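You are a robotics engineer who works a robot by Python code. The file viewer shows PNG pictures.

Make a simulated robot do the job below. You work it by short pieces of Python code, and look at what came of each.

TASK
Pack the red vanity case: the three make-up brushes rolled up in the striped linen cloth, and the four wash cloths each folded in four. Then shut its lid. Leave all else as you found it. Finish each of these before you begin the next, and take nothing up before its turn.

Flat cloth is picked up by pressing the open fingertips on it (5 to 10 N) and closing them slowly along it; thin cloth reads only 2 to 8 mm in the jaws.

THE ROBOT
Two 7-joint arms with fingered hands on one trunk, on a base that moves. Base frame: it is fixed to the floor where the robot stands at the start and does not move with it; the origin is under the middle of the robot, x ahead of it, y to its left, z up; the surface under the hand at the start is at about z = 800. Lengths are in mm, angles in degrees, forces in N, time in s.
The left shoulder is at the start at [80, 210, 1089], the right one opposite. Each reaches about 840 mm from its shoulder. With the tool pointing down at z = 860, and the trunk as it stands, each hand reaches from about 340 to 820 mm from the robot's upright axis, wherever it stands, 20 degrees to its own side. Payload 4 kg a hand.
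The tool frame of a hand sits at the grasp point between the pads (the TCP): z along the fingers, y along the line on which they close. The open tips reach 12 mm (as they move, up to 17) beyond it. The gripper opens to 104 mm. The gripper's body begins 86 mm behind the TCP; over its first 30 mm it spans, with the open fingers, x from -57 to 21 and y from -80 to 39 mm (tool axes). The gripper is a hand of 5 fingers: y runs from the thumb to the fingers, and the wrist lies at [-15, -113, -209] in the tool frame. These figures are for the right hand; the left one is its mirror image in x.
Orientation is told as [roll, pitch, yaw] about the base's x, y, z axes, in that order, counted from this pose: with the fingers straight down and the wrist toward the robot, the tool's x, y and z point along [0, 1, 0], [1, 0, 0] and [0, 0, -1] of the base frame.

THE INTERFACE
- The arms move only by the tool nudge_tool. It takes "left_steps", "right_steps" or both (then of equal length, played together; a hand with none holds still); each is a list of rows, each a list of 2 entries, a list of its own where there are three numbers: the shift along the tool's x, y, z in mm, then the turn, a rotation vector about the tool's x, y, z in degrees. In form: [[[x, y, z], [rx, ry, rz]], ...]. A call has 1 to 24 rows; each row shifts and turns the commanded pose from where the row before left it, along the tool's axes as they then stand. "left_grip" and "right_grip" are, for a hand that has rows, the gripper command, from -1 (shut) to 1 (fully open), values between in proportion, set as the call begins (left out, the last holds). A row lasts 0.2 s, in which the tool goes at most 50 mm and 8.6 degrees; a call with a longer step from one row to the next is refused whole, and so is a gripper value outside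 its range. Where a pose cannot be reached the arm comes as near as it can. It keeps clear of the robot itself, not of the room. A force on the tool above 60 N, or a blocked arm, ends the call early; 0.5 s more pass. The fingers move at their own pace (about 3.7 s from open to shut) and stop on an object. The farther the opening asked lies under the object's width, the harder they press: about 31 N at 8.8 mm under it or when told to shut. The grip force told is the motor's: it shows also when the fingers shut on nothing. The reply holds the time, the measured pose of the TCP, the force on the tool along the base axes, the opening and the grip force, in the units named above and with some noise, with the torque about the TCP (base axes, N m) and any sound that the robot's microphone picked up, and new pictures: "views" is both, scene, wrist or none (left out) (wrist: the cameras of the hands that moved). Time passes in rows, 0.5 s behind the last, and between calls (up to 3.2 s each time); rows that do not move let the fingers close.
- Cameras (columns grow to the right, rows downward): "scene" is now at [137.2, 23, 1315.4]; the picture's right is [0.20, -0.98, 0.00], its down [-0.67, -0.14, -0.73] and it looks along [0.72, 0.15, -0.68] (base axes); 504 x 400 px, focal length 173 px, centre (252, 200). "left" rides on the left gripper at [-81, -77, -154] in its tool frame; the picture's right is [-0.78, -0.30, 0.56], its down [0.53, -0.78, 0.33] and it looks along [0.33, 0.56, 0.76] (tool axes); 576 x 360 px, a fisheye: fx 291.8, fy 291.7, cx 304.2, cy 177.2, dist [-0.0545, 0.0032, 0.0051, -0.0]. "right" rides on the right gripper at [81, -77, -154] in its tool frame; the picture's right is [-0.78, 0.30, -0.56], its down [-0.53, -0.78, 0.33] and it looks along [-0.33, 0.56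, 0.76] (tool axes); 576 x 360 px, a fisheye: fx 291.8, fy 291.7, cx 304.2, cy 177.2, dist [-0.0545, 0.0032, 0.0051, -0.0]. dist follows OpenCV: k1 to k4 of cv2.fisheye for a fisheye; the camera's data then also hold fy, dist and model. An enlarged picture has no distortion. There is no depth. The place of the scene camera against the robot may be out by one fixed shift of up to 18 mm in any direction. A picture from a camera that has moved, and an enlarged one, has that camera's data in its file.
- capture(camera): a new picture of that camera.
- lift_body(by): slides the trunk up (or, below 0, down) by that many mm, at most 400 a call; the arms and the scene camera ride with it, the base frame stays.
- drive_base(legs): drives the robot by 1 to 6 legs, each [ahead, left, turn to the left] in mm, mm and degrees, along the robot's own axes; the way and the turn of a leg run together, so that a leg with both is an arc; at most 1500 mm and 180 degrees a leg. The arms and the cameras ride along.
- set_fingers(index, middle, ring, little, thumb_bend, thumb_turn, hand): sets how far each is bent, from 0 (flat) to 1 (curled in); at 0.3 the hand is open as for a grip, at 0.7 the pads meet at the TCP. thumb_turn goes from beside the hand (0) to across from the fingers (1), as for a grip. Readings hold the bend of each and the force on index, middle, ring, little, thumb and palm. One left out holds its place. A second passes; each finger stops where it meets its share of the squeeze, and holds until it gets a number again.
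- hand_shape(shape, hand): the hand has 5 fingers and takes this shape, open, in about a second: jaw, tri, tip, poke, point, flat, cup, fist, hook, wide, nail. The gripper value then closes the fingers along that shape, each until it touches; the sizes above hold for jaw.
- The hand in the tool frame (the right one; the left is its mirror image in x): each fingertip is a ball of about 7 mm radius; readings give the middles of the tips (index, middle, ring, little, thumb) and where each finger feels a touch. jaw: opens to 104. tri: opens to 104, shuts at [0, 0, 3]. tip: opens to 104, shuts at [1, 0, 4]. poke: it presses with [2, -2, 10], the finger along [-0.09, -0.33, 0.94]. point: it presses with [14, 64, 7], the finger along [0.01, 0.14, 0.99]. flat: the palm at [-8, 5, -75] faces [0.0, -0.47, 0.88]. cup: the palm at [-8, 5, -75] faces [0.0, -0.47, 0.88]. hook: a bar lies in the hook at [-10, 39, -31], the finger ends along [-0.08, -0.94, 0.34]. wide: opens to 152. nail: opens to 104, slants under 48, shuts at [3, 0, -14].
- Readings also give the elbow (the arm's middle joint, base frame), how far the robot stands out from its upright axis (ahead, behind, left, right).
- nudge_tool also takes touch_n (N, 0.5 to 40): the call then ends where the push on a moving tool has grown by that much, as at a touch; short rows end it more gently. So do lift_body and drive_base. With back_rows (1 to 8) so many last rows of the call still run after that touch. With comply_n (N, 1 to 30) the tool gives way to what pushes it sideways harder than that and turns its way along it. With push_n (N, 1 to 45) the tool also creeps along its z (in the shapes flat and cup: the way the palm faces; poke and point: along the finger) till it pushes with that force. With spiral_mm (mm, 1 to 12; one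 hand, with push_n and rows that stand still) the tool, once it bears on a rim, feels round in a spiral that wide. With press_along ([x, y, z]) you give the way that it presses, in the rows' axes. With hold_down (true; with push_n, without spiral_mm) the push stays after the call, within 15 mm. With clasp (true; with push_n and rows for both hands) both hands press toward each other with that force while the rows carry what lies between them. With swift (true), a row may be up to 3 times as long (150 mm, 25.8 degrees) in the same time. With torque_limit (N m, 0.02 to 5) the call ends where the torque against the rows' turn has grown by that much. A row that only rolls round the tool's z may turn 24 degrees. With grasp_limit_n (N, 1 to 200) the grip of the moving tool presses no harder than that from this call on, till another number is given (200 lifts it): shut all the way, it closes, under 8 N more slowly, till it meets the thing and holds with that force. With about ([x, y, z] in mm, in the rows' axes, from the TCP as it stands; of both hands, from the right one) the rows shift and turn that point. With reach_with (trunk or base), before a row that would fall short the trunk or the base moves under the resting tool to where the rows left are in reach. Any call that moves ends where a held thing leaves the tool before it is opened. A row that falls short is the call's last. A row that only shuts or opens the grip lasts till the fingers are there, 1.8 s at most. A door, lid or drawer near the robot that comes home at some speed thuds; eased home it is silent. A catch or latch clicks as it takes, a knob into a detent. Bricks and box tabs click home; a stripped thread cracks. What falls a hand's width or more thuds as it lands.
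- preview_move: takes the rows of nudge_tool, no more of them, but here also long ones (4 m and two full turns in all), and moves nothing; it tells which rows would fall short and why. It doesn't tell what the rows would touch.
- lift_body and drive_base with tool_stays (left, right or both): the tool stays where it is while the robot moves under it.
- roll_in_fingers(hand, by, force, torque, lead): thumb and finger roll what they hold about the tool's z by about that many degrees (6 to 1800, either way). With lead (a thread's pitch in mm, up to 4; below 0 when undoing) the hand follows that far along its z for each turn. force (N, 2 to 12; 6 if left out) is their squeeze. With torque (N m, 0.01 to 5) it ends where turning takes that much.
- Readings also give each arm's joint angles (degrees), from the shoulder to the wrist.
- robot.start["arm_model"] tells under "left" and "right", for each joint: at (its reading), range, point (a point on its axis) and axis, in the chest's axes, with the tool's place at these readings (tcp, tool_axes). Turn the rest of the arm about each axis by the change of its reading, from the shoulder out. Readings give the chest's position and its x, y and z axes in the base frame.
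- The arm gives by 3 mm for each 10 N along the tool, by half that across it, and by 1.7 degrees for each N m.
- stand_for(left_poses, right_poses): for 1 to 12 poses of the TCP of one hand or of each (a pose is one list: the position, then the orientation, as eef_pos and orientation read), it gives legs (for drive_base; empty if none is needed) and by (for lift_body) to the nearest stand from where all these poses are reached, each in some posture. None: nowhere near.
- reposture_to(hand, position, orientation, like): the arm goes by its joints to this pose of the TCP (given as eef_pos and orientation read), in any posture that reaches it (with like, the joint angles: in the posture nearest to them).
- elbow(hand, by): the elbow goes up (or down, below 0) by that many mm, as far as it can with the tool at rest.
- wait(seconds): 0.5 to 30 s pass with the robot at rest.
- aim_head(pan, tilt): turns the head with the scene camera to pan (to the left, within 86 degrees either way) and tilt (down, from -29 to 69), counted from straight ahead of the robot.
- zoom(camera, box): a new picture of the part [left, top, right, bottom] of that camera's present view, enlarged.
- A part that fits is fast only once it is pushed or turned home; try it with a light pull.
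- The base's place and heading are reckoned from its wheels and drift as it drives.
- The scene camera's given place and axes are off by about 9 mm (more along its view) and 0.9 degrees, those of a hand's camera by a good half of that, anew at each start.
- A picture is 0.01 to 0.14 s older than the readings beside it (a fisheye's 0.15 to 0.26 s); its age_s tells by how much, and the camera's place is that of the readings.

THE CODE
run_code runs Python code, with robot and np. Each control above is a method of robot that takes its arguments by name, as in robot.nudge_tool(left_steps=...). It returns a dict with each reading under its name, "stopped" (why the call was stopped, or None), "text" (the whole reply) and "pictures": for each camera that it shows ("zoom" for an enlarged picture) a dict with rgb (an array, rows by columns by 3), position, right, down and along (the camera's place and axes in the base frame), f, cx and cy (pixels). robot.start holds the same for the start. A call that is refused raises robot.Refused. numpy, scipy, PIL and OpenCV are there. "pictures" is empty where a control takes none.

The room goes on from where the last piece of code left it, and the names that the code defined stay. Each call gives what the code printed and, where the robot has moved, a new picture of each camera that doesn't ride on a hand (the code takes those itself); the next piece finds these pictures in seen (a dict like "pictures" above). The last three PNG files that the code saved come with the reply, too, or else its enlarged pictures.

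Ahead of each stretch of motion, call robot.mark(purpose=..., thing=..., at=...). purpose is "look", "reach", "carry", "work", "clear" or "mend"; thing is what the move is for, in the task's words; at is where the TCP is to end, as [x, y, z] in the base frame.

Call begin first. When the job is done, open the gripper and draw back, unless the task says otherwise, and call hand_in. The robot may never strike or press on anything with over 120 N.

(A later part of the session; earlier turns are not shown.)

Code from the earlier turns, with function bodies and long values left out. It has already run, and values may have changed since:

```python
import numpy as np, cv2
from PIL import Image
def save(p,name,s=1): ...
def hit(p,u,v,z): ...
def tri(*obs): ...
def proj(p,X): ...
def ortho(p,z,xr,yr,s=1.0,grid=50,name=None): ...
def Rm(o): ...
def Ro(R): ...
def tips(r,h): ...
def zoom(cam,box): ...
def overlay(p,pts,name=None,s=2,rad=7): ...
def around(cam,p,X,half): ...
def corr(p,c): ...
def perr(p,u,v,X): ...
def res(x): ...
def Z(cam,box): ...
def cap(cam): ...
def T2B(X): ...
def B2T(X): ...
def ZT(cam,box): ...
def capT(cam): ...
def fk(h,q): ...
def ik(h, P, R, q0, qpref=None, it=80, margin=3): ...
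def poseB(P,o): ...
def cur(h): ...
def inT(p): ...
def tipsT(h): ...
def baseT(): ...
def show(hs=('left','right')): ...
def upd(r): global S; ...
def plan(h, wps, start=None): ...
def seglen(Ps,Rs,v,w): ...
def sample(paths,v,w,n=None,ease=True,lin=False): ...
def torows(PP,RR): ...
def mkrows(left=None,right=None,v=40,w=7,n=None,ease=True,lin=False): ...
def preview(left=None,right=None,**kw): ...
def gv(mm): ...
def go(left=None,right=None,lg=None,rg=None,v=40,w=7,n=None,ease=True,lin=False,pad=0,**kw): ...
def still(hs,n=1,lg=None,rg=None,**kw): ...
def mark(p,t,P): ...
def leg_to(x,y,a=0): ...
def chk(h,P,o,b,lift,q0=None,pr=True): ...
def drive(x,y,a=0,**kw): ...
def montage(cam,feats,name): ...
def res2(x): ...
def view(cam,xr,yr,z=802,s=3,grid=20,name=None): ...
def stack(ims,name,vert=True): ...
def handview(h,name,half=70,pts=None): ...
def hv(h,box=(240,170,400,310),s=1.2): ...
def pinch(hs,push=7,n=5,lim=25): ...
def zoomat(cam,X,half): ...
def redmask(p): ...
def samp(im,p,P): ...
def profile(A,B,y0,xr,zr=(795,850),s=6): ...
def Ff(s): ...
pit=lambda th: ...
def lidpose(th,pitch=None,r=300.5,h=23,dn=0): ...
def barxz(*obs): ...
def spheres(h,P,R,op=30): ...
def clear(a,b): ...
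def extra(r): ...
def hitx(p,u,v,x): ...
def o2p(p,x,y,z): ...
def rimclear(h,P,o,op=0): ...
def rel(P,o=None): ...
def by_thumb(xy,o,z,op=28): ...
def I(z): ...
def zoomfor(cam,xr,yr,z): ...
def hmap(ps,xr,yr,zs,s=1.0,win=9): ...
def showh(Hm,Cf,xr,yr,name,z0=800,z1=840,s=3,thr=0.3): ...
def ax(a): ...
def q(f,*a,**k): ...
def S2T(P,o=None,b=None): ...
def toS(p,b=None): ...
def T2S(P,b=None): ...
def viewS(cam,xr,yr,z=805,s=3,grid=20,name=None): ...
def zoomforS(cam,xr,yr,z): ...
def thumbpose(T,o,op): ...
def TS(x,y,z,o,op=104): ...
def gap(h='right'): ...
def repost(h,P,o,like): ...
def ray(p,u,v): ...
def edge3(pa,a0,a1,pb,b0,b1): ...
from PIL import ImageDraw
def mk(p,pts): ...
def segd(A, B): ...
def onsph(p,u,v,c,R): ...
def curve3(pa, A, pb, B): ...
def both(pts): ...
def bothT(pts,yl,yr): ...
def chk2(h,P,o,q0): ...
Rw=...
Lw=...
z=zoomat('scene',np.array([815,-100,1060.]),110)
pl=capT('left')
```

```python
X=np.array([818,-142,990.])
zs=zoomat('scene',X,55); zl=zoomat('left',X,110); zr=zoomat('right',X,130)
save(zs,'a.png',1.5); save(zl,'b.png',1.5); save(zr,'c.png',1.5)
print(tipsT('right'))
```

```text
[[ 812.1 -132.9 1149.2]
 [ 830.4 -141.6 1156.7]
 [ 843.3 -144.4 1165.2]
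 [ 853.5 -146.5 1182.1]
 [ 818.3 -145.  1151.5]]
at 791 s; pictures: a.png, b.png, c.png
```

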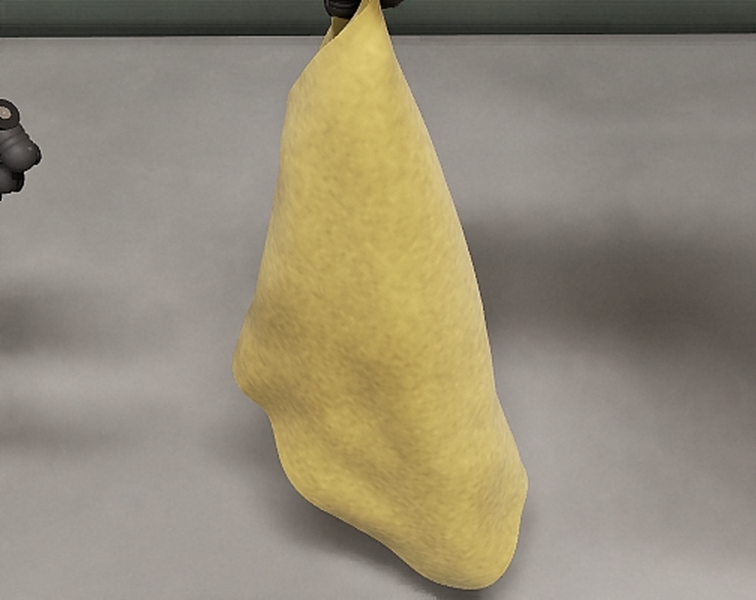

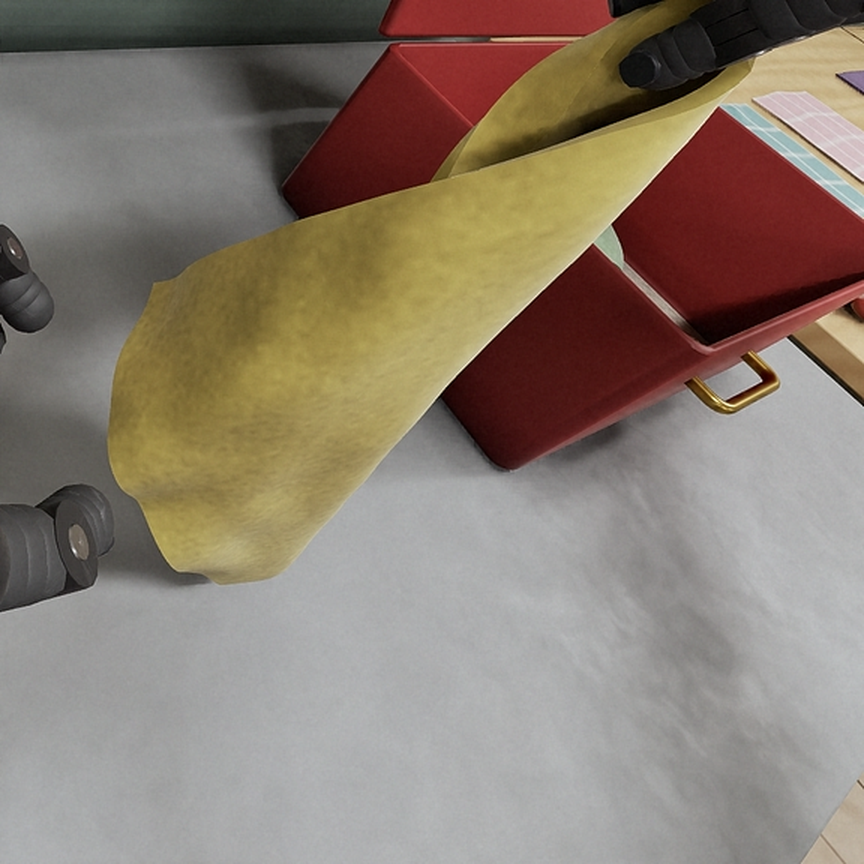

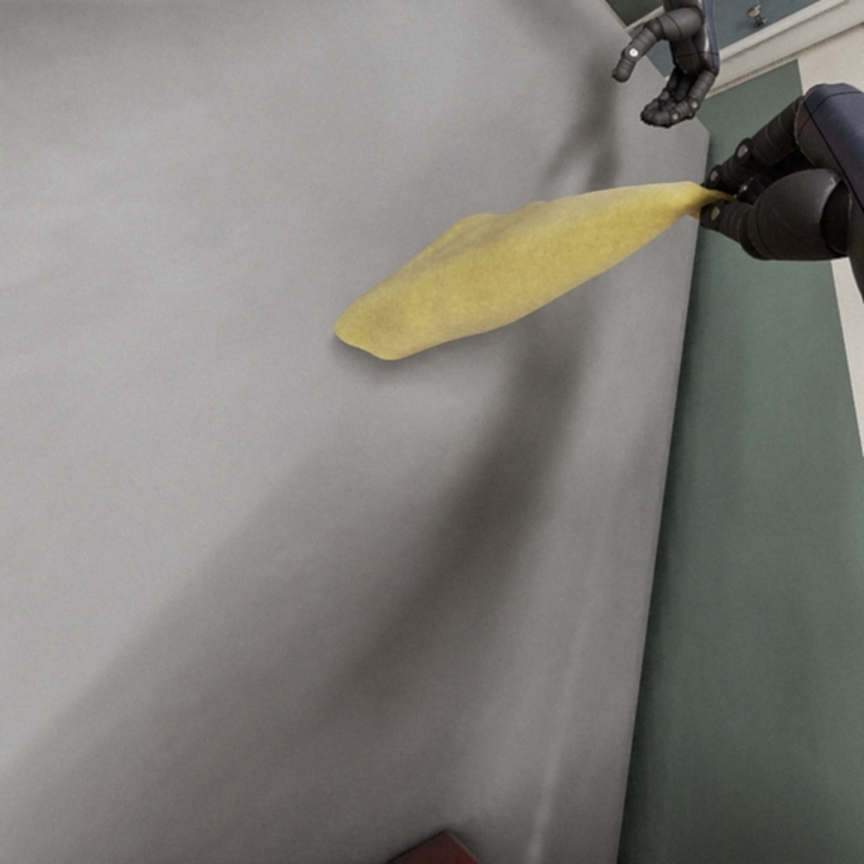

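```python
print(zl['rgb'].shape, zs['rgb'].shape, zr['rgb'].shape)
o_,d_=ray(zl,153/1.5,283/1.5)
G=np.array([815,-140,1150.])
for t in range(240,440,15):
    X=o_+d_*t; print(t,X.round(),round(np.linalg.norm(X-G)), np.round(np.array(proj(zs,X))*1.5), np.round(np.array(proj(zr,X))*1.5))
print(tri((zl,215/1.5,583/1.5),(zs,470/1.5,588/1.5)))
print(tri((zr,335/1.5,330/1.5),(zs,490/1.5,585/1.5)))
```

```text
(576, 576, 3) (400, 504, 3) (576, 576, 3)
240 [ 843.  -46. 1046.] 143 [149. 167.] [642. 161.]
255 [ 848.  -55. 1036.] 146 [177. 175.] [636. 175.]
270 [ 854.  -64. 1026.] 151 [204. 182.] [629. 189.]
285 [ 860.  -74. 1016.] 156 [229. 190.] [623. 203.]
300 [ 866.  -83. 1006.] 163 [254. 197.] [617. 217.]
315 [872. -92. 995.] 172 [278. 204.] [611. 231.]
330 [ 878. -102.  985.] 180 [300. 210.] [605. 244.]
345 [ 884. -111.  975.] 190 [322. 216.] [599. 258.]
360 [ 890. -120.  965.] 201 [343. 222.] [593. 271.]
375 [ 896. -130.  955.] 211 [363. 228.] [587. 284.]
390 [ 902. -139.  945.] 223 [383. 234.] [581. 297.]
405 [ 908. -148.  934.] 235 [401. 239.] [576. 310.]
420 [ 914. -157.  924.] 247 [419. 244.] [570. 323.]
435 [ 919. -167.  914.] 259 [437. 249.] [564. 336.]
(array([ 782.1, -180.4,  806.7]), [3.2, 3.2])
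(array([ 774.1, -192.1,  828.7]), [1.5, 1.5])
at 791 s; pictures: none, as the robot has not moved
```

```python
for P,o in [((818,-142,1170),[-22,-15,135]),((810,-142,1170),[-22,-15,150]),((800,-150,1170),[-22,-15,160]),((780,-170,1170),[-22,-15,160]),((780,-170,1170),[-22,-15,170]),((760,-170,1170),[-22,-15,170])]:
    print(P,o,q(preview,None,[(np.array(P,float),o)]).split('\n')[0][:260])
    chk('right',P,o,baseT(),68,np.array([31, 89, -53, 93, 97, -71, -32.]))
for P,o in [((840,-90,990),[-62,0,-25]),((820,-100,990),[-62,0,-15]),((840,-90,990),[-62,0,-40])]:
    chk('left',P,o,baseT(),68,np.array([65, 58, -58, 102, 94, -71, 34.]))
print({h:[j['range'] for j in robot.start['arm_model'][h]['joints']] if 'joints' in robot.start['arm_model'][h] else robot.start['arm_model'][h].keys() for h in ['left','right']})
```

```text
(818, -142, 1170) [-22, -15, 135] every row is in reach
r [ 818 -142 1170] [-22 -15 135] OK [   6   86  -28   54  102 -112  -79] el [ 696. -399. 1119.] wr [ 883. -302. 1333.]
(810, -142, 1170) [-22, -15, 150] every row is in reach
r [ 810 -142 1170] [-22 -15 150] OK [  10   99  -59   41  134 -112  -98] el [ 692. -425. 1194.] wr [ 914. -279. 1333.]
(800, -150, 1170) [-22, -15, 160] every row is in reach
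r [ 800 -150 1170] [-22 -15 160] NO 4 2 [  11  109  -90   39  161 -112 -113] el [ 674. -432. 1258.] wr [ 916. -270. 1333.]
(780, -170, 1170) [-22, -15, 160] every row is in reach
r [ 780 -170 1170] [-22 -15 160] NO 1 1 [  16  109  -87   46  161 -112 -112] el [ 667. -457. 1256.] wr [ 903. -287. 1333.]
(780, -170, 1170) [-22, -15, 170] right hand would fall short: row 12 (row 12: joint 5, 6 at its end (1 is at the shoulder); short by 3.0 mm and 5.0 degrees; the last pose is in reach with the trunk moved by 100.0 mm; with reach_with the robot looks for a place from which the rows are in reach
r [ 780 -170 1170] [-22 -15 170] NO 13 7 [  16  110  -88   49  161 -112 -118] el [ 666. -456. 1260.] wr [ 895. -275. 1332.]
(760, -170, 1170) [-22, -15, 170] every row is in reach
r [ 760 -170 1170] [-22 -15 170] NO 9 5 [  18  110  -86   52  161 -112 -115] el [ 665. -462. 1257.] wr [ 884. -271. 1332.]
l [840 -90 990] [-62   0 -25] OK [ 36  44 -42  82  89 -78  16] el [556. 191. 934.] wr [ 815.  132. 1075.]
l [ 820 -100  990] [-62   0 -15] OK [ 43  37 -48  97  80 -70  28] el [517. 191. 911.] wr [ 757.  115. 1075.]
l [840 -90 990] [-62   0 -40] OK [ 27  52 -37  65  96 -90   3] el [599. 177. 961.] wr [ 873.  130. 1075.]
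{'left': dict_keys(['at', 'range', 'point', 'axis', 'slides', 'tcp', 'tool_axes']), 'right': dict_keys(['at', 'range', 'point', 'axis', 'slides', 'tcp', 'tool_axes'])}
at 791 s; pictures: scene
```

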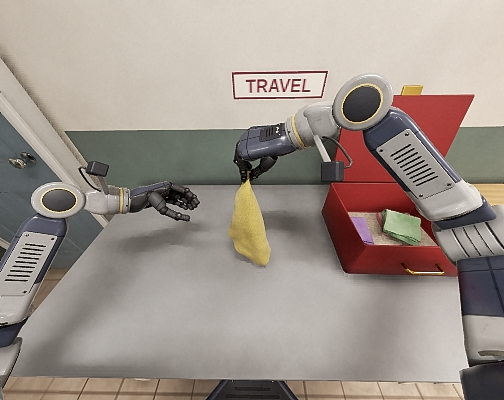

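```python
Lw=[(np.array([872,-2,1030.]),[-60,0,-27])]; Rw=[(np.array([810,-142,1168.]),[-22,-15,142])]
print(q(preview,Lw,Rw).split('\n')[0])
mark('reach','yellow wash cloth (second corner)',[872,-2,1030])
r=go(left=Lw,right=Rw,lg=36,v=15,w=4.5,pad=6)
show(['left','right'])
X=np.array([830,-110,990.])
zs=zoomat('scene',X,55); zl=zoomat('left',X,110); zr=zoomat('right',X,110)
save(zs,'a.png',1.5); save(zl,'b.png',1.5); save(zr,'c.png',1.5)
```

```text
every row is in reach
left [ 872.2   -2.  1029.9] [-60.3   0.2 -26.7] open 36.3 gf 0.1 F [ 0.  -0.7 -0.4] ff [0.0, 0.0, 0.0, 0.1, 0.0, 0.0] q [45, 63, -52, 69, 109, -80, 7] el [ 578.  264. 1010.]
right [ 811.1 -142.  1168.3] [-21.8 -14.7 142. ] open 0.0 gf 24.9 F [ 0.1 -2.2  0.5] ff [0.0, 0.0, 0.0, 0.1, 0.0, 0.0] q [12, 92, -46, 52, 121, -109, -86] el [ 697. -430. 1156.]
t 795.3 base [ 324.5 -145.6   -0.1] chest z 1159.0 stopped None
at 795 s; pictures: scene, a.png, b.png, c.png
```

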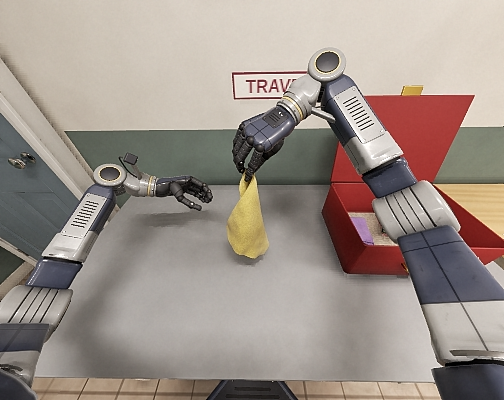

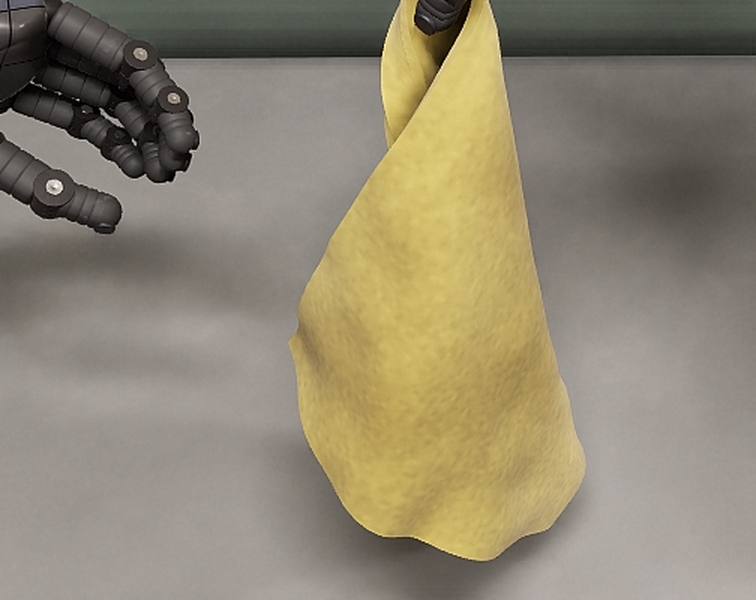

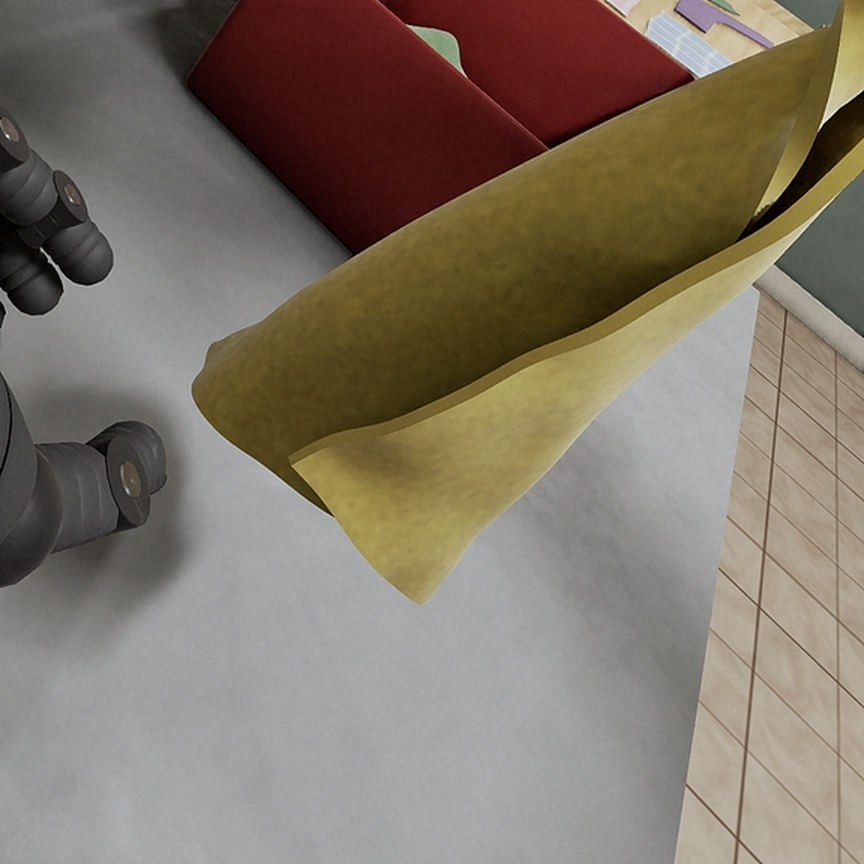

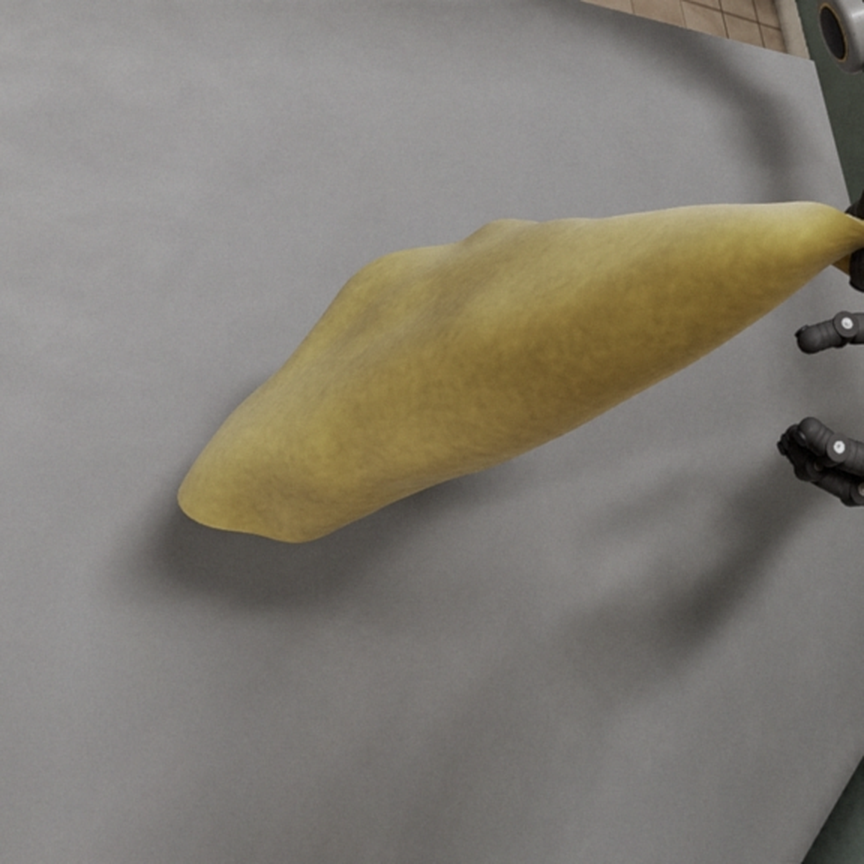

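```python
print(tri((zs,288/1.5,343/1.5),(zl,290/1.5,460/1.5)))
X=np.array([845,-100,985.])
zs2=zoomat('scene',X,35); zl2=zoomat('left',X,90)
save(zs2,'a.png',2); save(zl2,'b.png',1.5)
```

```text
(array([815.8, -71.1, 981.8]), [1.0, 1.0])
at 795 s; pictures: a.png, b.png
```

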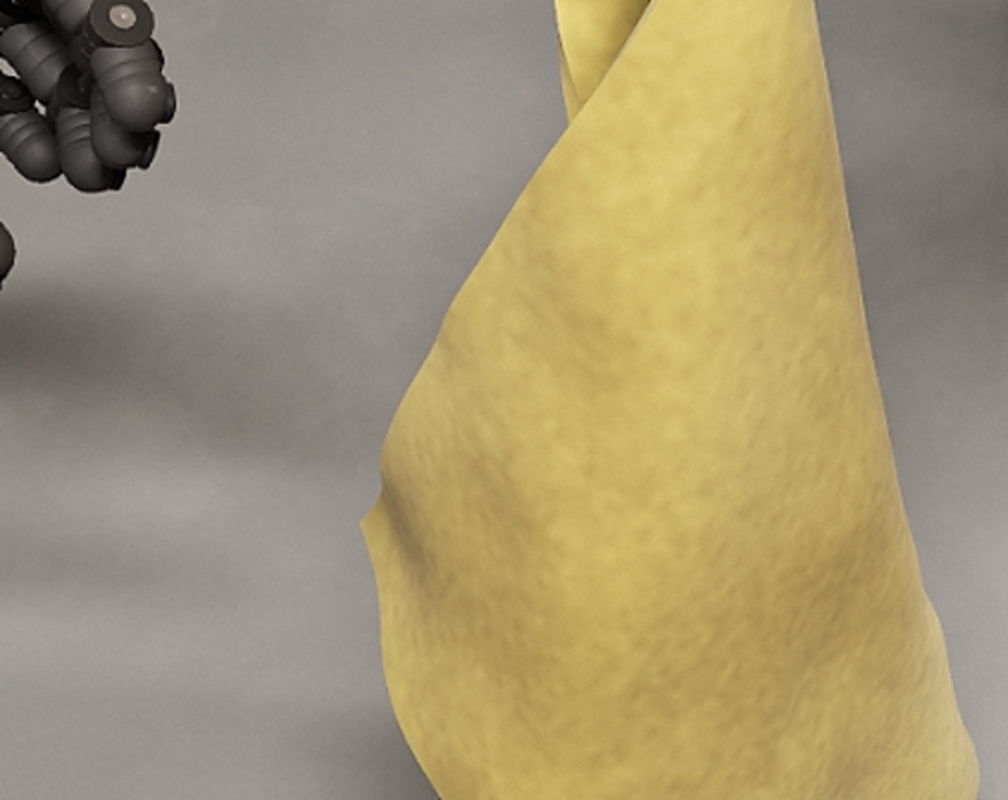

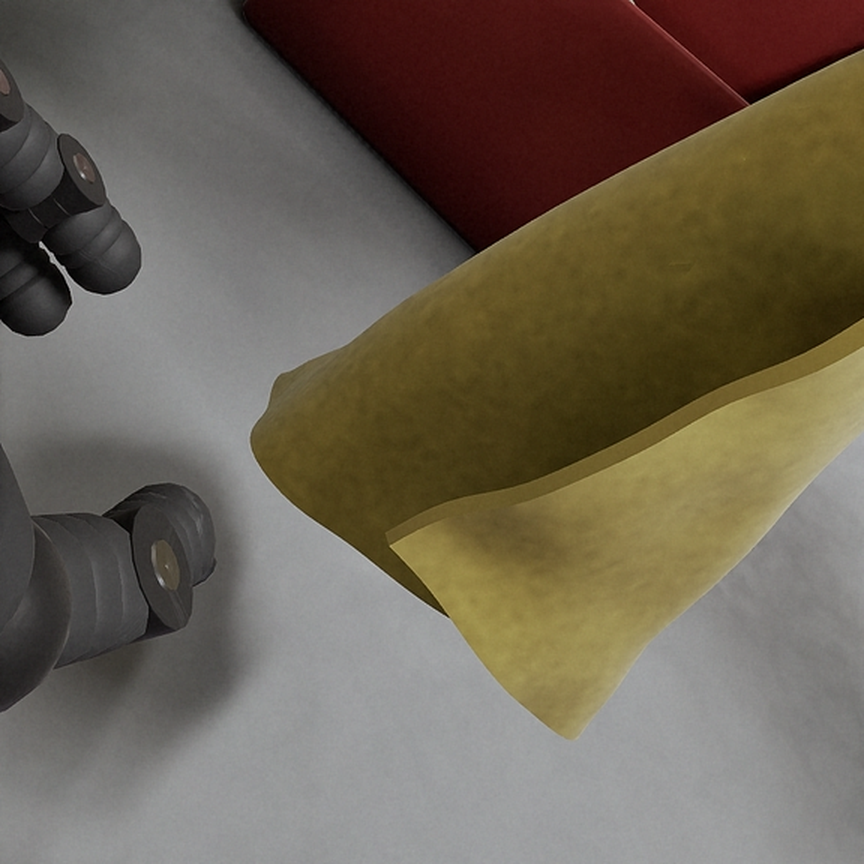

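```python
print(tri((zs2,360/2,523/2),(zl2,388/1.5,540/1.5)))
r=upd(robot.wait(seconds=2.5))
zs2=zoomat('scene',X,35); zl2=zoomat('left',X,90)
save(zs2,'a.png',2); save(zl2,'b.png',1.5)
```

```text
(array([815.8, -70.9, 981.9]), [0.7, 0.7])
at 798 s; pictures: scene, a.png, b.png
```

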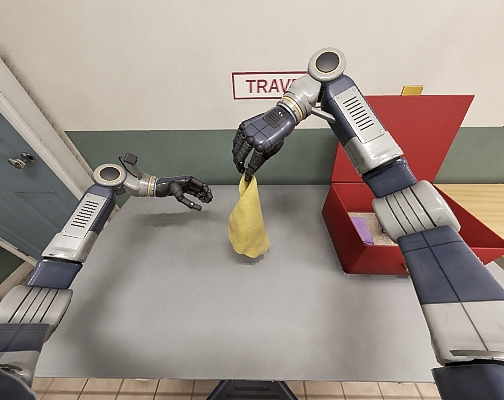

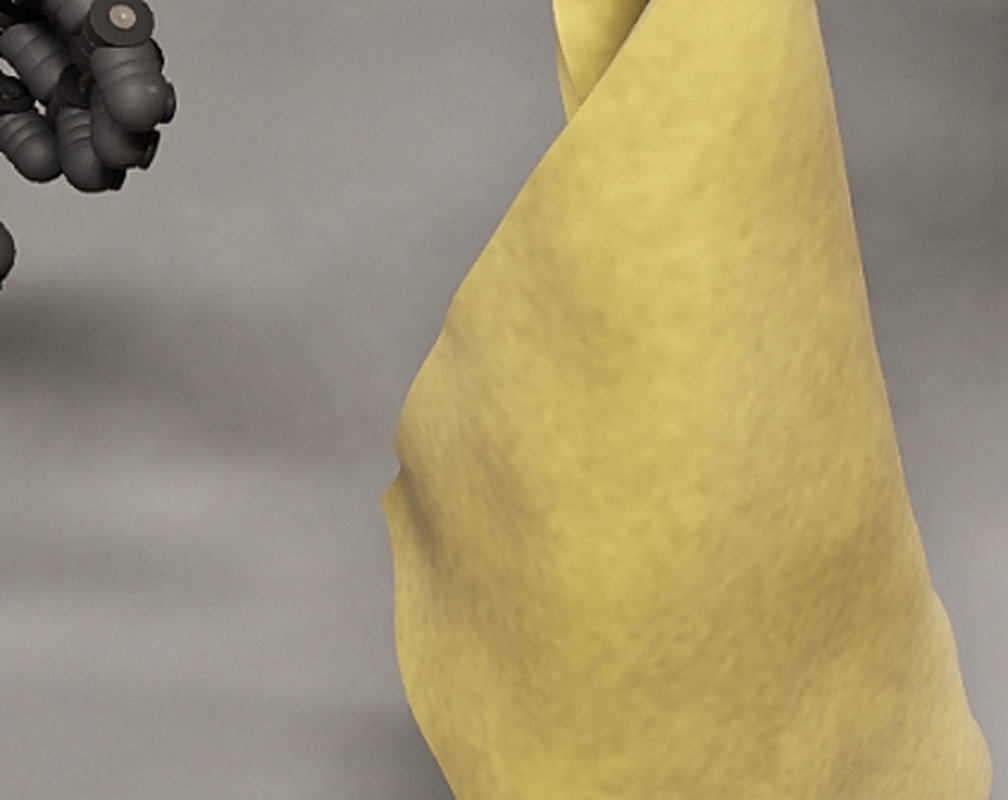

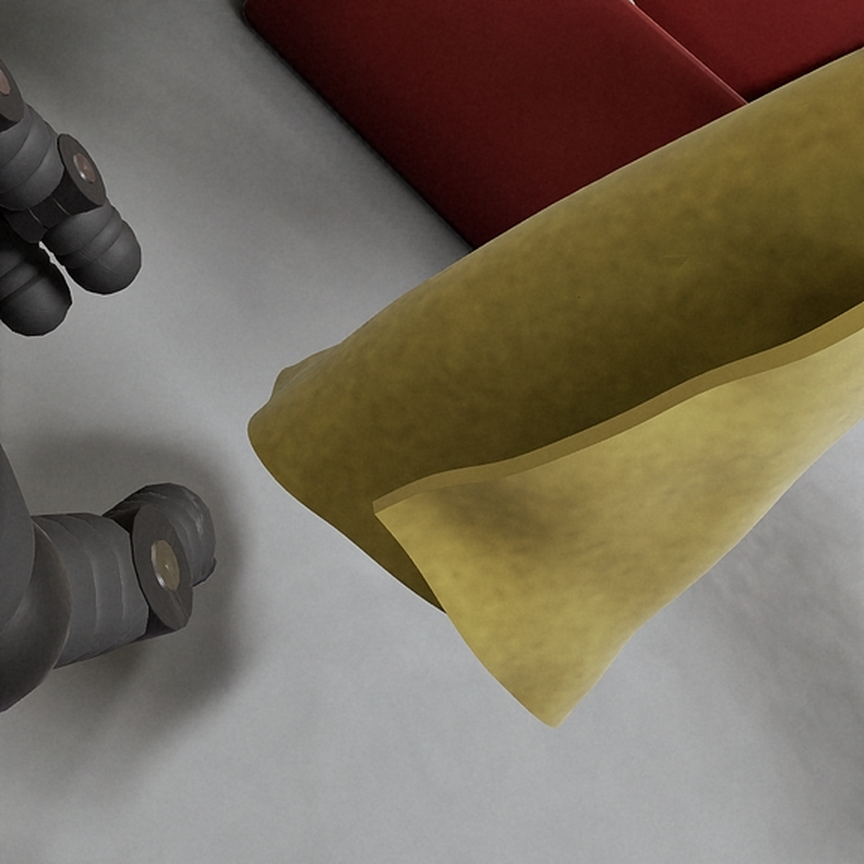

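```python
C=tri((zs2,381/2,498/2),(zl2,375/1.5,510/1.5)); print('corner',C)
top_l=np.array([(375,510),(410,490),(450,481),(500,473),(560,452),(640,420),(720,386),(800,356),(860,322)])/1.5
top_s=np.array([(381,498),(392,485),(400,470),(396,440),(405,405),(425,365),(455,300),(500,230),(565,130),(650,0)])/2
for e in curve3(zl2,top_l,zs2,top_s): print('top',e)
side_l=np.array([(375,510),(400,545),(425,580),(445,615),(480,665),(520,705),(555,727)])/1.5
side_s=np.array([(381,498),(391,540),(394,590),(396,650),(410,710),(435,760),(457,800)])/2
for e in curve3(zl2,side_l,zs2,side_s): print('side',e)
```

```text
corner (array([822.2, -74.4, 982.1]), [0.4, 0.4])
top (array([822.5, -74.7, 982.2]), [0.0, 0.0])
top (array([820.8, -78.7, 990.6]), [0.0, 0.0])
top (array([817.1, -80.2, 999.8]), [0.0, 0.0])
top (array([ 812.4,  -81.3, 1010.6]), [0.0, 0.0])
top (array([ 808.4,  -84.5, 1023.2]), [0.0, 0.0])
top (array([ 803.8,  -89.8, 1038.7]), [0.1, 0.1])
top (array([ 799.8,  -95. , 1053.3]), [0.1, 0.1])
top (array([ 795.6,  -99.5, 1066.6]), [0.1, 0.1])
top (array([ 793.8, -104.4, 1076.8]), [0.0, 0.0])
side (array([822.2, -74.4, 982.1]), [0.4, 0.4])
side (array([813. , -76.9, 978.4]), [0.1, 0.1])
side (array([803.5, -78.2, 975.2]), [0.0, 0.0])
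side (array([794.7, -79. , 971.5]), [0.1, 0.1])
side (array([780.3, -83.2, 964.4]), [0.0, 0.0])
side (array([765.5, -92.5, 956. ]), [0.5, 0.5])
side (array([759.8, -92.2, 962. ]), [2.4, 2.4])
at 798 s; pictures: none, as the robot has not moved
```

```python
import cv2
def ymask(p):
    a=p['rgb'].astype(float); return (a[...,0]>a[...,2]*1.45+8)&(a[...,1]>a[...,2]*1.3+8)&(a[...,1]>0.68*a[...,0])
X0=np.array([820,-125,1000.])
ps_=[zoomat('scene',X0,60),zoomat('left',X0,130),zoomat('right',X0,130)]
def hull(z,ps_,xr=(740,920),yr=(-230,-40),st=2):
    xs=np.arange(xr[1],xr[0],-st); ys=np.arange(yr[1],yr[0],-st); out=np.zeros((len(xs),len(ys),3),np.uint8)
    for k,p in enumerate(ps_):
        m=ymask(p); H,W=m.shape
        for i,x in enumerate(xs):
            for j,y in enumerate(ys):
                u,v=proj(p,np.array([x,y,z],float)); u=int(round(u)); v=int(round(v))
                if 0<=u<W and 0<=v<H: out[i,j,k]=255 if m[v,u] else 0
                else: out[i,j,k]=110
    im=Image.fromarray(out).resize((len(ys)*5,len(xs)*5),0); d=ImageDraw.Draw(im)
    for x in range(xr[0],xr[1],20): d.line([0,(xr[1]-x)/st*5,8,(xr[1]-x)/st*5],fill='gray'); d.text((10,(xr[1]-x)/st*5-5),str(x),fill='gray')
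    for y in range(yr[0]+10,yr[1],20): d.text(((yr[1]-y)/st*5-10,2),str(y),fill='gray')
    return im
stack([hull(1010,ps_),hull(975,ps_)],'a.png',False)
for yw in [-45,-55,-65,-75]:
    chk('left',(806,-82,1000),[-66,0,yw],baseT(),68,np.array([45, 63, -52, 69, 109, -80, 7.]))
    o=[-66,0,yw]; P=np.array([806,-82,1000.]); print(q(preview,[(P-Rm(o)[:,2]*55,o),(P,o)],None).split('\n')[0][:200])
```

```text
l [ 806  -82 1000] [-66   0 -45] OK [ 29  50 -37  68 101 -95   4] el [589. 181. 954.] wr [ 862.  138. 1071.]
every row is in reach
l [ 806  -82 1000] [-66   0 -55] OK [  23   56  -34   57  102 -103   -3] el [618. 165. 975.] wr [ 899.  124. 1071.]
every row is in reach
l [ 806  -82 1000] [-66   0 -65] OK [  16   61  -32   44  102 -112  -11] el [645. 144. 999.] wr [ 934.  104. 1071.]
every row is in reach
l [ 806  -82 1000] [-66   0 -75] OK [  15   74  -65   30  129 -112  -25] el [ 674.  156. 1069.] wr [ 964.   79. 1071.]
left hand would fall short: row 7, 8 (row 7: joint 6 at its end (1 is at the shoulder); short by 3.0 mm and 2.0 degrees; another posture of the arm reaches the last pose; with reach_with the robot loo
at 798 s; pictures: scene, a.png
```

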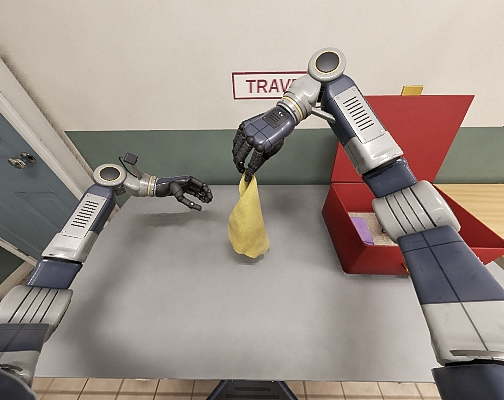

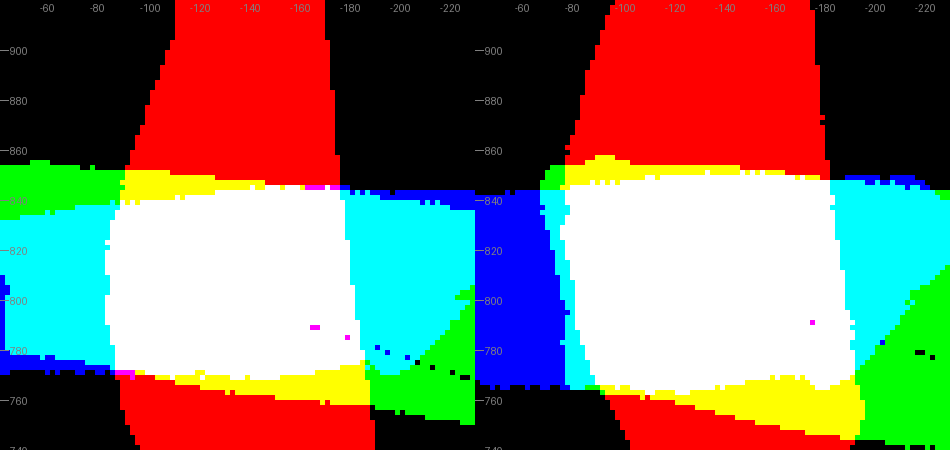

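```python
oL=[-66,0,-58]
Lw=[(np.array([848,-62,1015.]),[-65,0,-54]),(np.array([805,-81,996.]),oL)]
print(q(preview,Lw,None).split('\n')[0])
mark('reach','yellow wash cloth (second corner)',[805,-81,996])
r=go(left=Lw,v=13,w=5,pad=2)
show(['left']); print(tipsT('left'))
X=np.array([808,-82,996.])
zs2=zoomat('scene',X,30); zl2=zoomat('left',X,70)
save(zs2,'a.png',2); save(zl2,'b.png',1.5)
```

```text
every row is in reach
left [805.  -81.4 995.4] [-65.8  -0.1 -58.1] open 36.3 gf 0.1 F [ 1.7 -1.3 -0.4] ff [0.1, 0.0, 0.0, 0.1, 0.0, 0.1] q [29, 63, -55, 55, 119, -97, -8] el [ 628.  206. 1009.]
t 800.7 base [ 324.5 -145.6   -0.1] chest z 1157.3 stopped None
[[ 812.3 -105.   999.5]
 [ 818.4 -102.4  983.6]
 [ 828.8  -97.7  970.7]
 [ 843.9  -90.   962.2]
 [ 788.9  -61.6  994.7]]
at 801 s; pictures: scene, a.png, b.png
```

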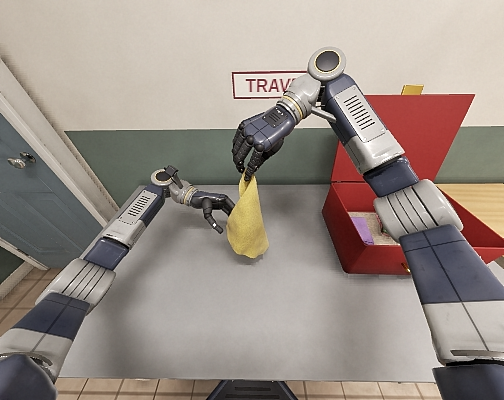

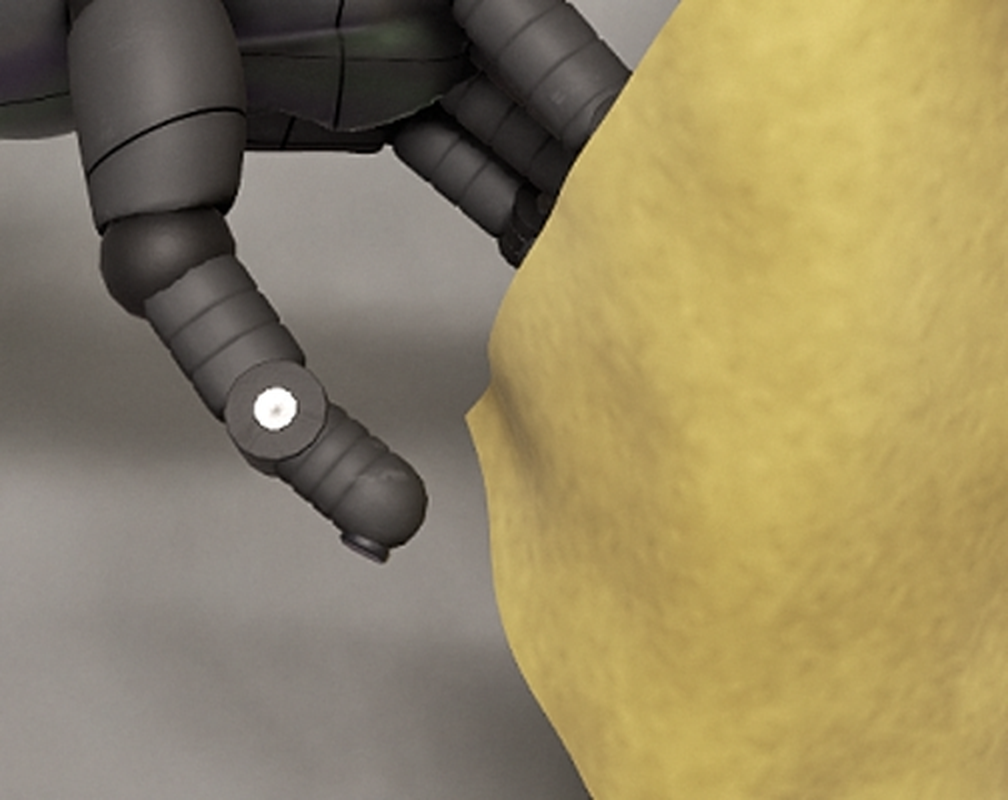

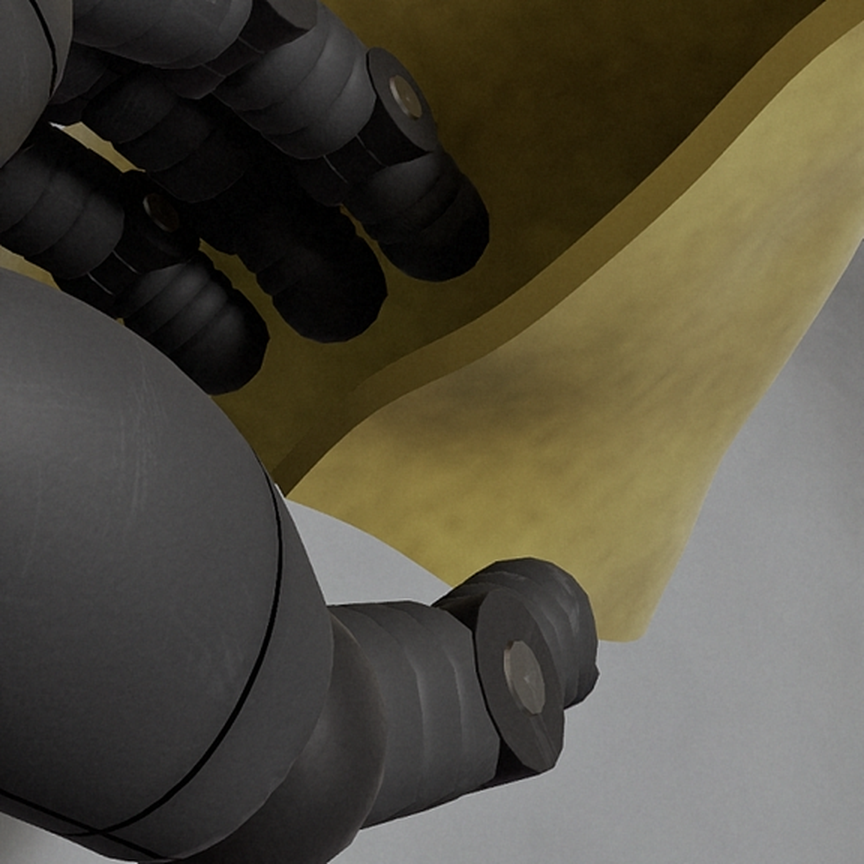

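```python
P,R=cur('left')
def tl(X): return (R.T@(np.array(X)-P)).round(1)
C=tri((zs2,465/2,415/2),(zl2,285/1.5,493/1.5)); print('corner',C,tl(C[0]))
top_l=np.array([(330,448),(385,402),(450,372),(520,330),(620,250),(760,112)])/1.5
top_s=np.array([(465,415),(480,398),(491,385),(489,345),(505,295),(545,225),(575,165),(630,75),(682,0)])/2
for e in curve3(zl2,top_l,zs2,top_s): print('top',e,tl(e[0]))
side_l=np.array([(350,520),(410,555),(455,585),(600,640)])/1.5
side_s=np.array([(465,415),(482,460),(490,520),(495,590),(510,650),(550,725),(592,800)])/2
for e in curve3(zl2,side_l,zs2,side_s): print('side',e,tl(e[0]))
```

```text
corner (array([817.9, -70.7, 983.4]), [0.7, 0.7]) [ 17.8  -2.3 -10.3]
top (array([816.5, -74.5, 990. ]), [0.0, 0.0]) [ 10.4   0.2 -10. ]
top (array([814.5, -76.7, 998.5]), [0.0, 0.0]) [  1.5   1.1 -10.9]
top (array([ 810.8,  -77.9, 1006. ]), [0.0, 0.0]) [ -6.9   0.1 -10.6]
top (array([ 807.6,  -79.6, 1014.9]), [0.0, 0.0]) [-16.5  -0.1 -10.9]
top (array([ 803.9,  -83.3, 1027.8]), [0.1, 0.1]) [-30.3   1.1 -11.5]
top (array([ 800.1,  -90.9, 1045.9]), [0.1, 0.1]) [-49.8   5.6 -12.4]
side (array([809.2, -74. , 980.9]), [0.0, 0.0]) [16.3 -4.1 -0.9]
side (array([799.7, -76. , 977.4]), [0.0, 0.0]) [15.7 -7.4  8.8]
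side (array([792. , -77.2, 974.3]), [0.0, 0.0]) [ 15.6 -10.4  16.7]
side (array([762.1, -92.4, 957.6]), [0.0, 0.0]) [ 17.2 -13.4  54. ]
at 801 s; pictures: none, as the robot has not moved
```

```python
mark('reach','yellow wash cloth (pinch second corner)',[803,-82,995])
r=upd(robot.nudge_tool(left_steps=[[[0,0,2.0],[0,0,0]]]+[[[0,0,0],[0,0,0]]]*7,left_grip=-1,grasp_limit_n=25))
show(['left']); print(gap('left'),gap('right'))
zs2=zoomat('scene',X,30); zl2=zoomat('left',X,70)
save(zs2,'a.png',1.5); save(zl2,'b.png',1.2)
```

```text
left [803.4 -82.  995. ] [-65.8  -0.1 -58.1] open 0.0 gf 9.2 F [ 1.7 -0.6 -1. ] ff [0.1, 0.1, 0.0, 0.0, 0.0, 0.0] q [29, 62, -55, 56, 119, -97, -8] el [ 627.  206. 1008.]
t 803.4 base [ 324.5 -145.6   -0.1] chest z 1157.3 stopped None
[18.0, 16.6] [12.1, 14.0]
at 804 s; pictures: scene, a.png, b.png
```

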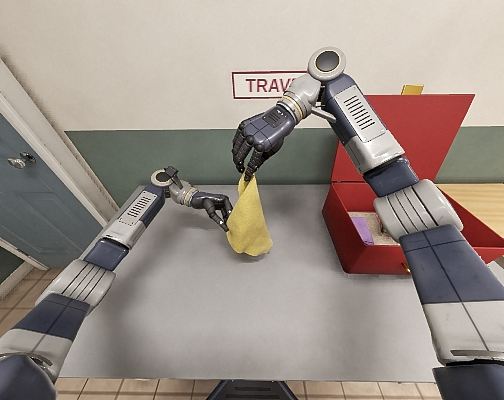

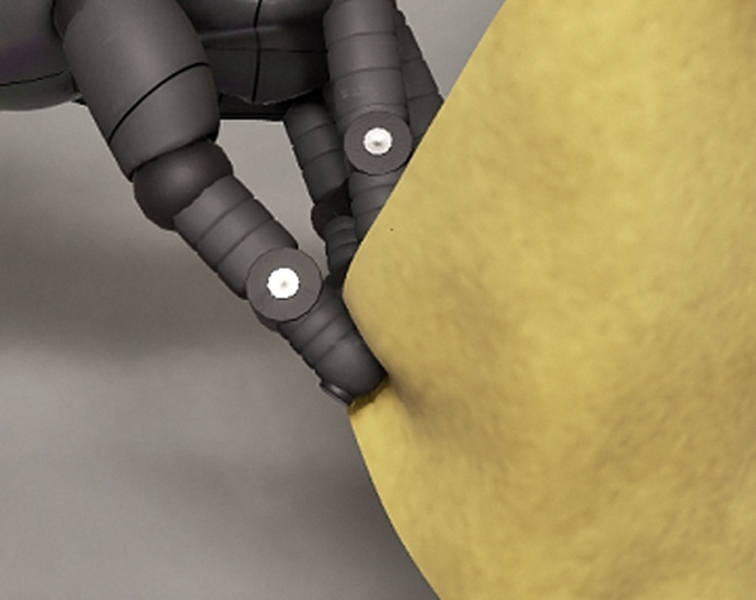

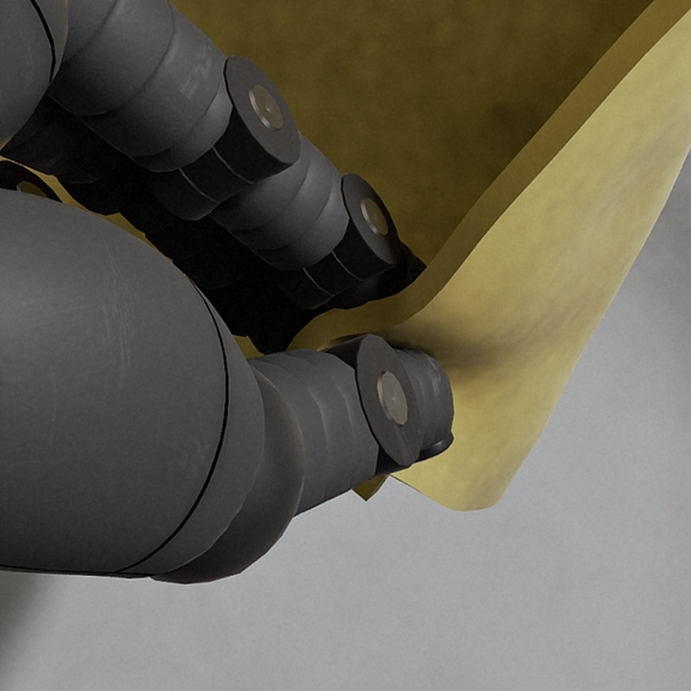

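```python
Lw=[(np.array([808,-66,1015.]),[-52,-3,-48]),(np.array([822,-55,1042.]),[-33,-8,-36]),(np.array([838,-49,1060.]),[-14,-12,-24]),(np.array([850,-48,1062.]),[0,-15,-14])]
Rw=[(np.array([818,-168,1165.]),[-18,-15,110]),(np.array([830,-205,1140.]),[-10,-15,72]),(np.array([842,-232,1098.]),[-4,-15,38]),(np.array([850,-246,1062.]),[0,-15,14])]
pv=q(preview,Lw,Rw).split('\n')[0]; print(pv)
if pv.startswith('every'):
    r=still(['left'],n=2); print(gap('left')); show(['left'])
    mark('work','yellow wash cloth (spread between both hands)',[850,-246,1062])
    r=go(left=Lw,right=Rw,v=18,w=6.5,pad=4)
    show(['left','right']); print(gap('left'),gap('right'))
    X=np.array([850,-147,960.])
    save(zoomat('scene',X,75),'a.png',1.6)
    stack([I(capT('left')),I(capT('right'))],'b.png',False)
```

```text
every row is in reach
[13.8, 15.1]
left [803.4 -82.  995. ] [-65.8  -0.1 -58.1] open 0.0 gf 25.1 F [ 1.8 -0.4 -1.1] ff [0.0, 0.0, 0.0, 0.1, 0.1, 0.0] q [29, 62, -55, 56, 119, -97, -8] el [ 627.  206. 1008.]
t 806.6 base [ 324.5 -145.6   -0.1] chest z 1157.3 stopped None
left [ 850.6  -48.7 1062.6] [ -0.2 -14.7 -14.1] open 0.0 gf 25.0 F [-0.7 -0.5 -0.5] ff [0.0, 0.0, 0.1, 0.1, 0.0, 0.0] q [41, 84, -67, 112, 52, -81, 51] el [ 621.  274. 1121.]
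right [ 849.  -245.3 1061.9] [  0.2 -15.1  13.9] open 0.0 gf 25.3 F [ 0.9 -0.3  1.8] ff [0.1, 0.0, 0.1, 0.0, 0.0, 0.0] q [44, 90, -72, 112, 55, -76, 55] el [ 609. -575. 1150.]
t 812.5 base [ 324.5 -145.6   -0.1] chest z 1156.7 stopped None
[14.4, 13.7] [10.8, 15.6]
at 813 s; pictures: scene, a.png, b.png
```

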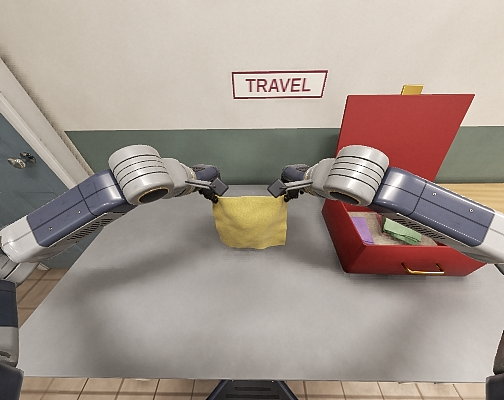

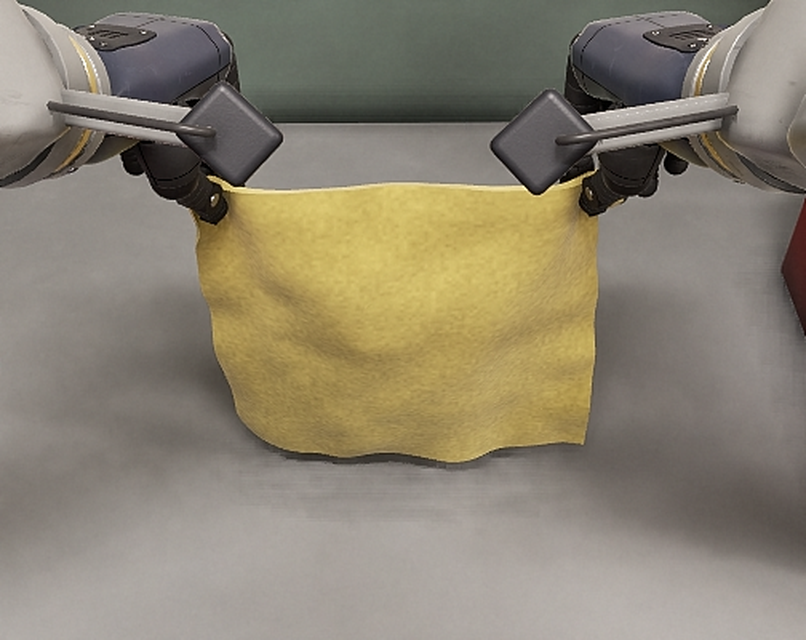

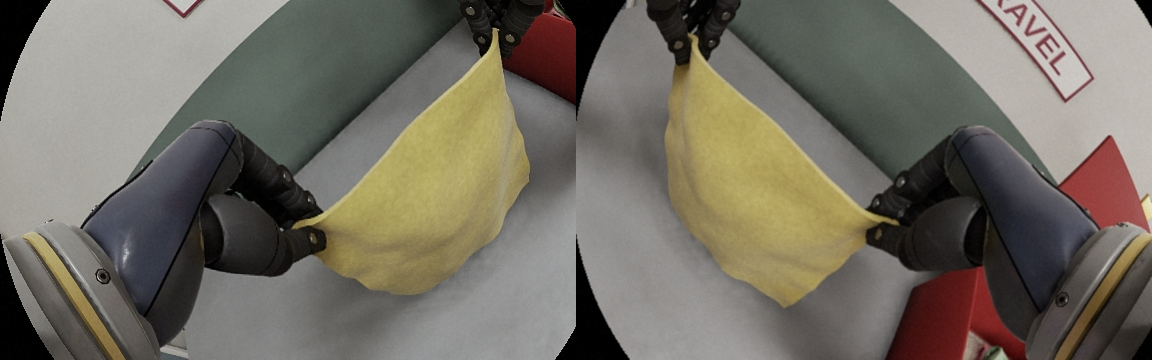

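```python
r=upd(robot.wait(seconds=2))
X=np.array([850,-110,880.])
zs=zoomat('scene',np.array([850,-147,930.]),55); zl=zoomat('left',np.array([860,-120,900.]),95); zr=zoomat('right',np.array([860,-120,900.]),95)
save(zs,'a.png',1.8); save(zl,'b.png',1.4); save(zr,'c.png',1.4)
```

```text
at 815 s; pictures: scene, a.png, b.png, c.png
```

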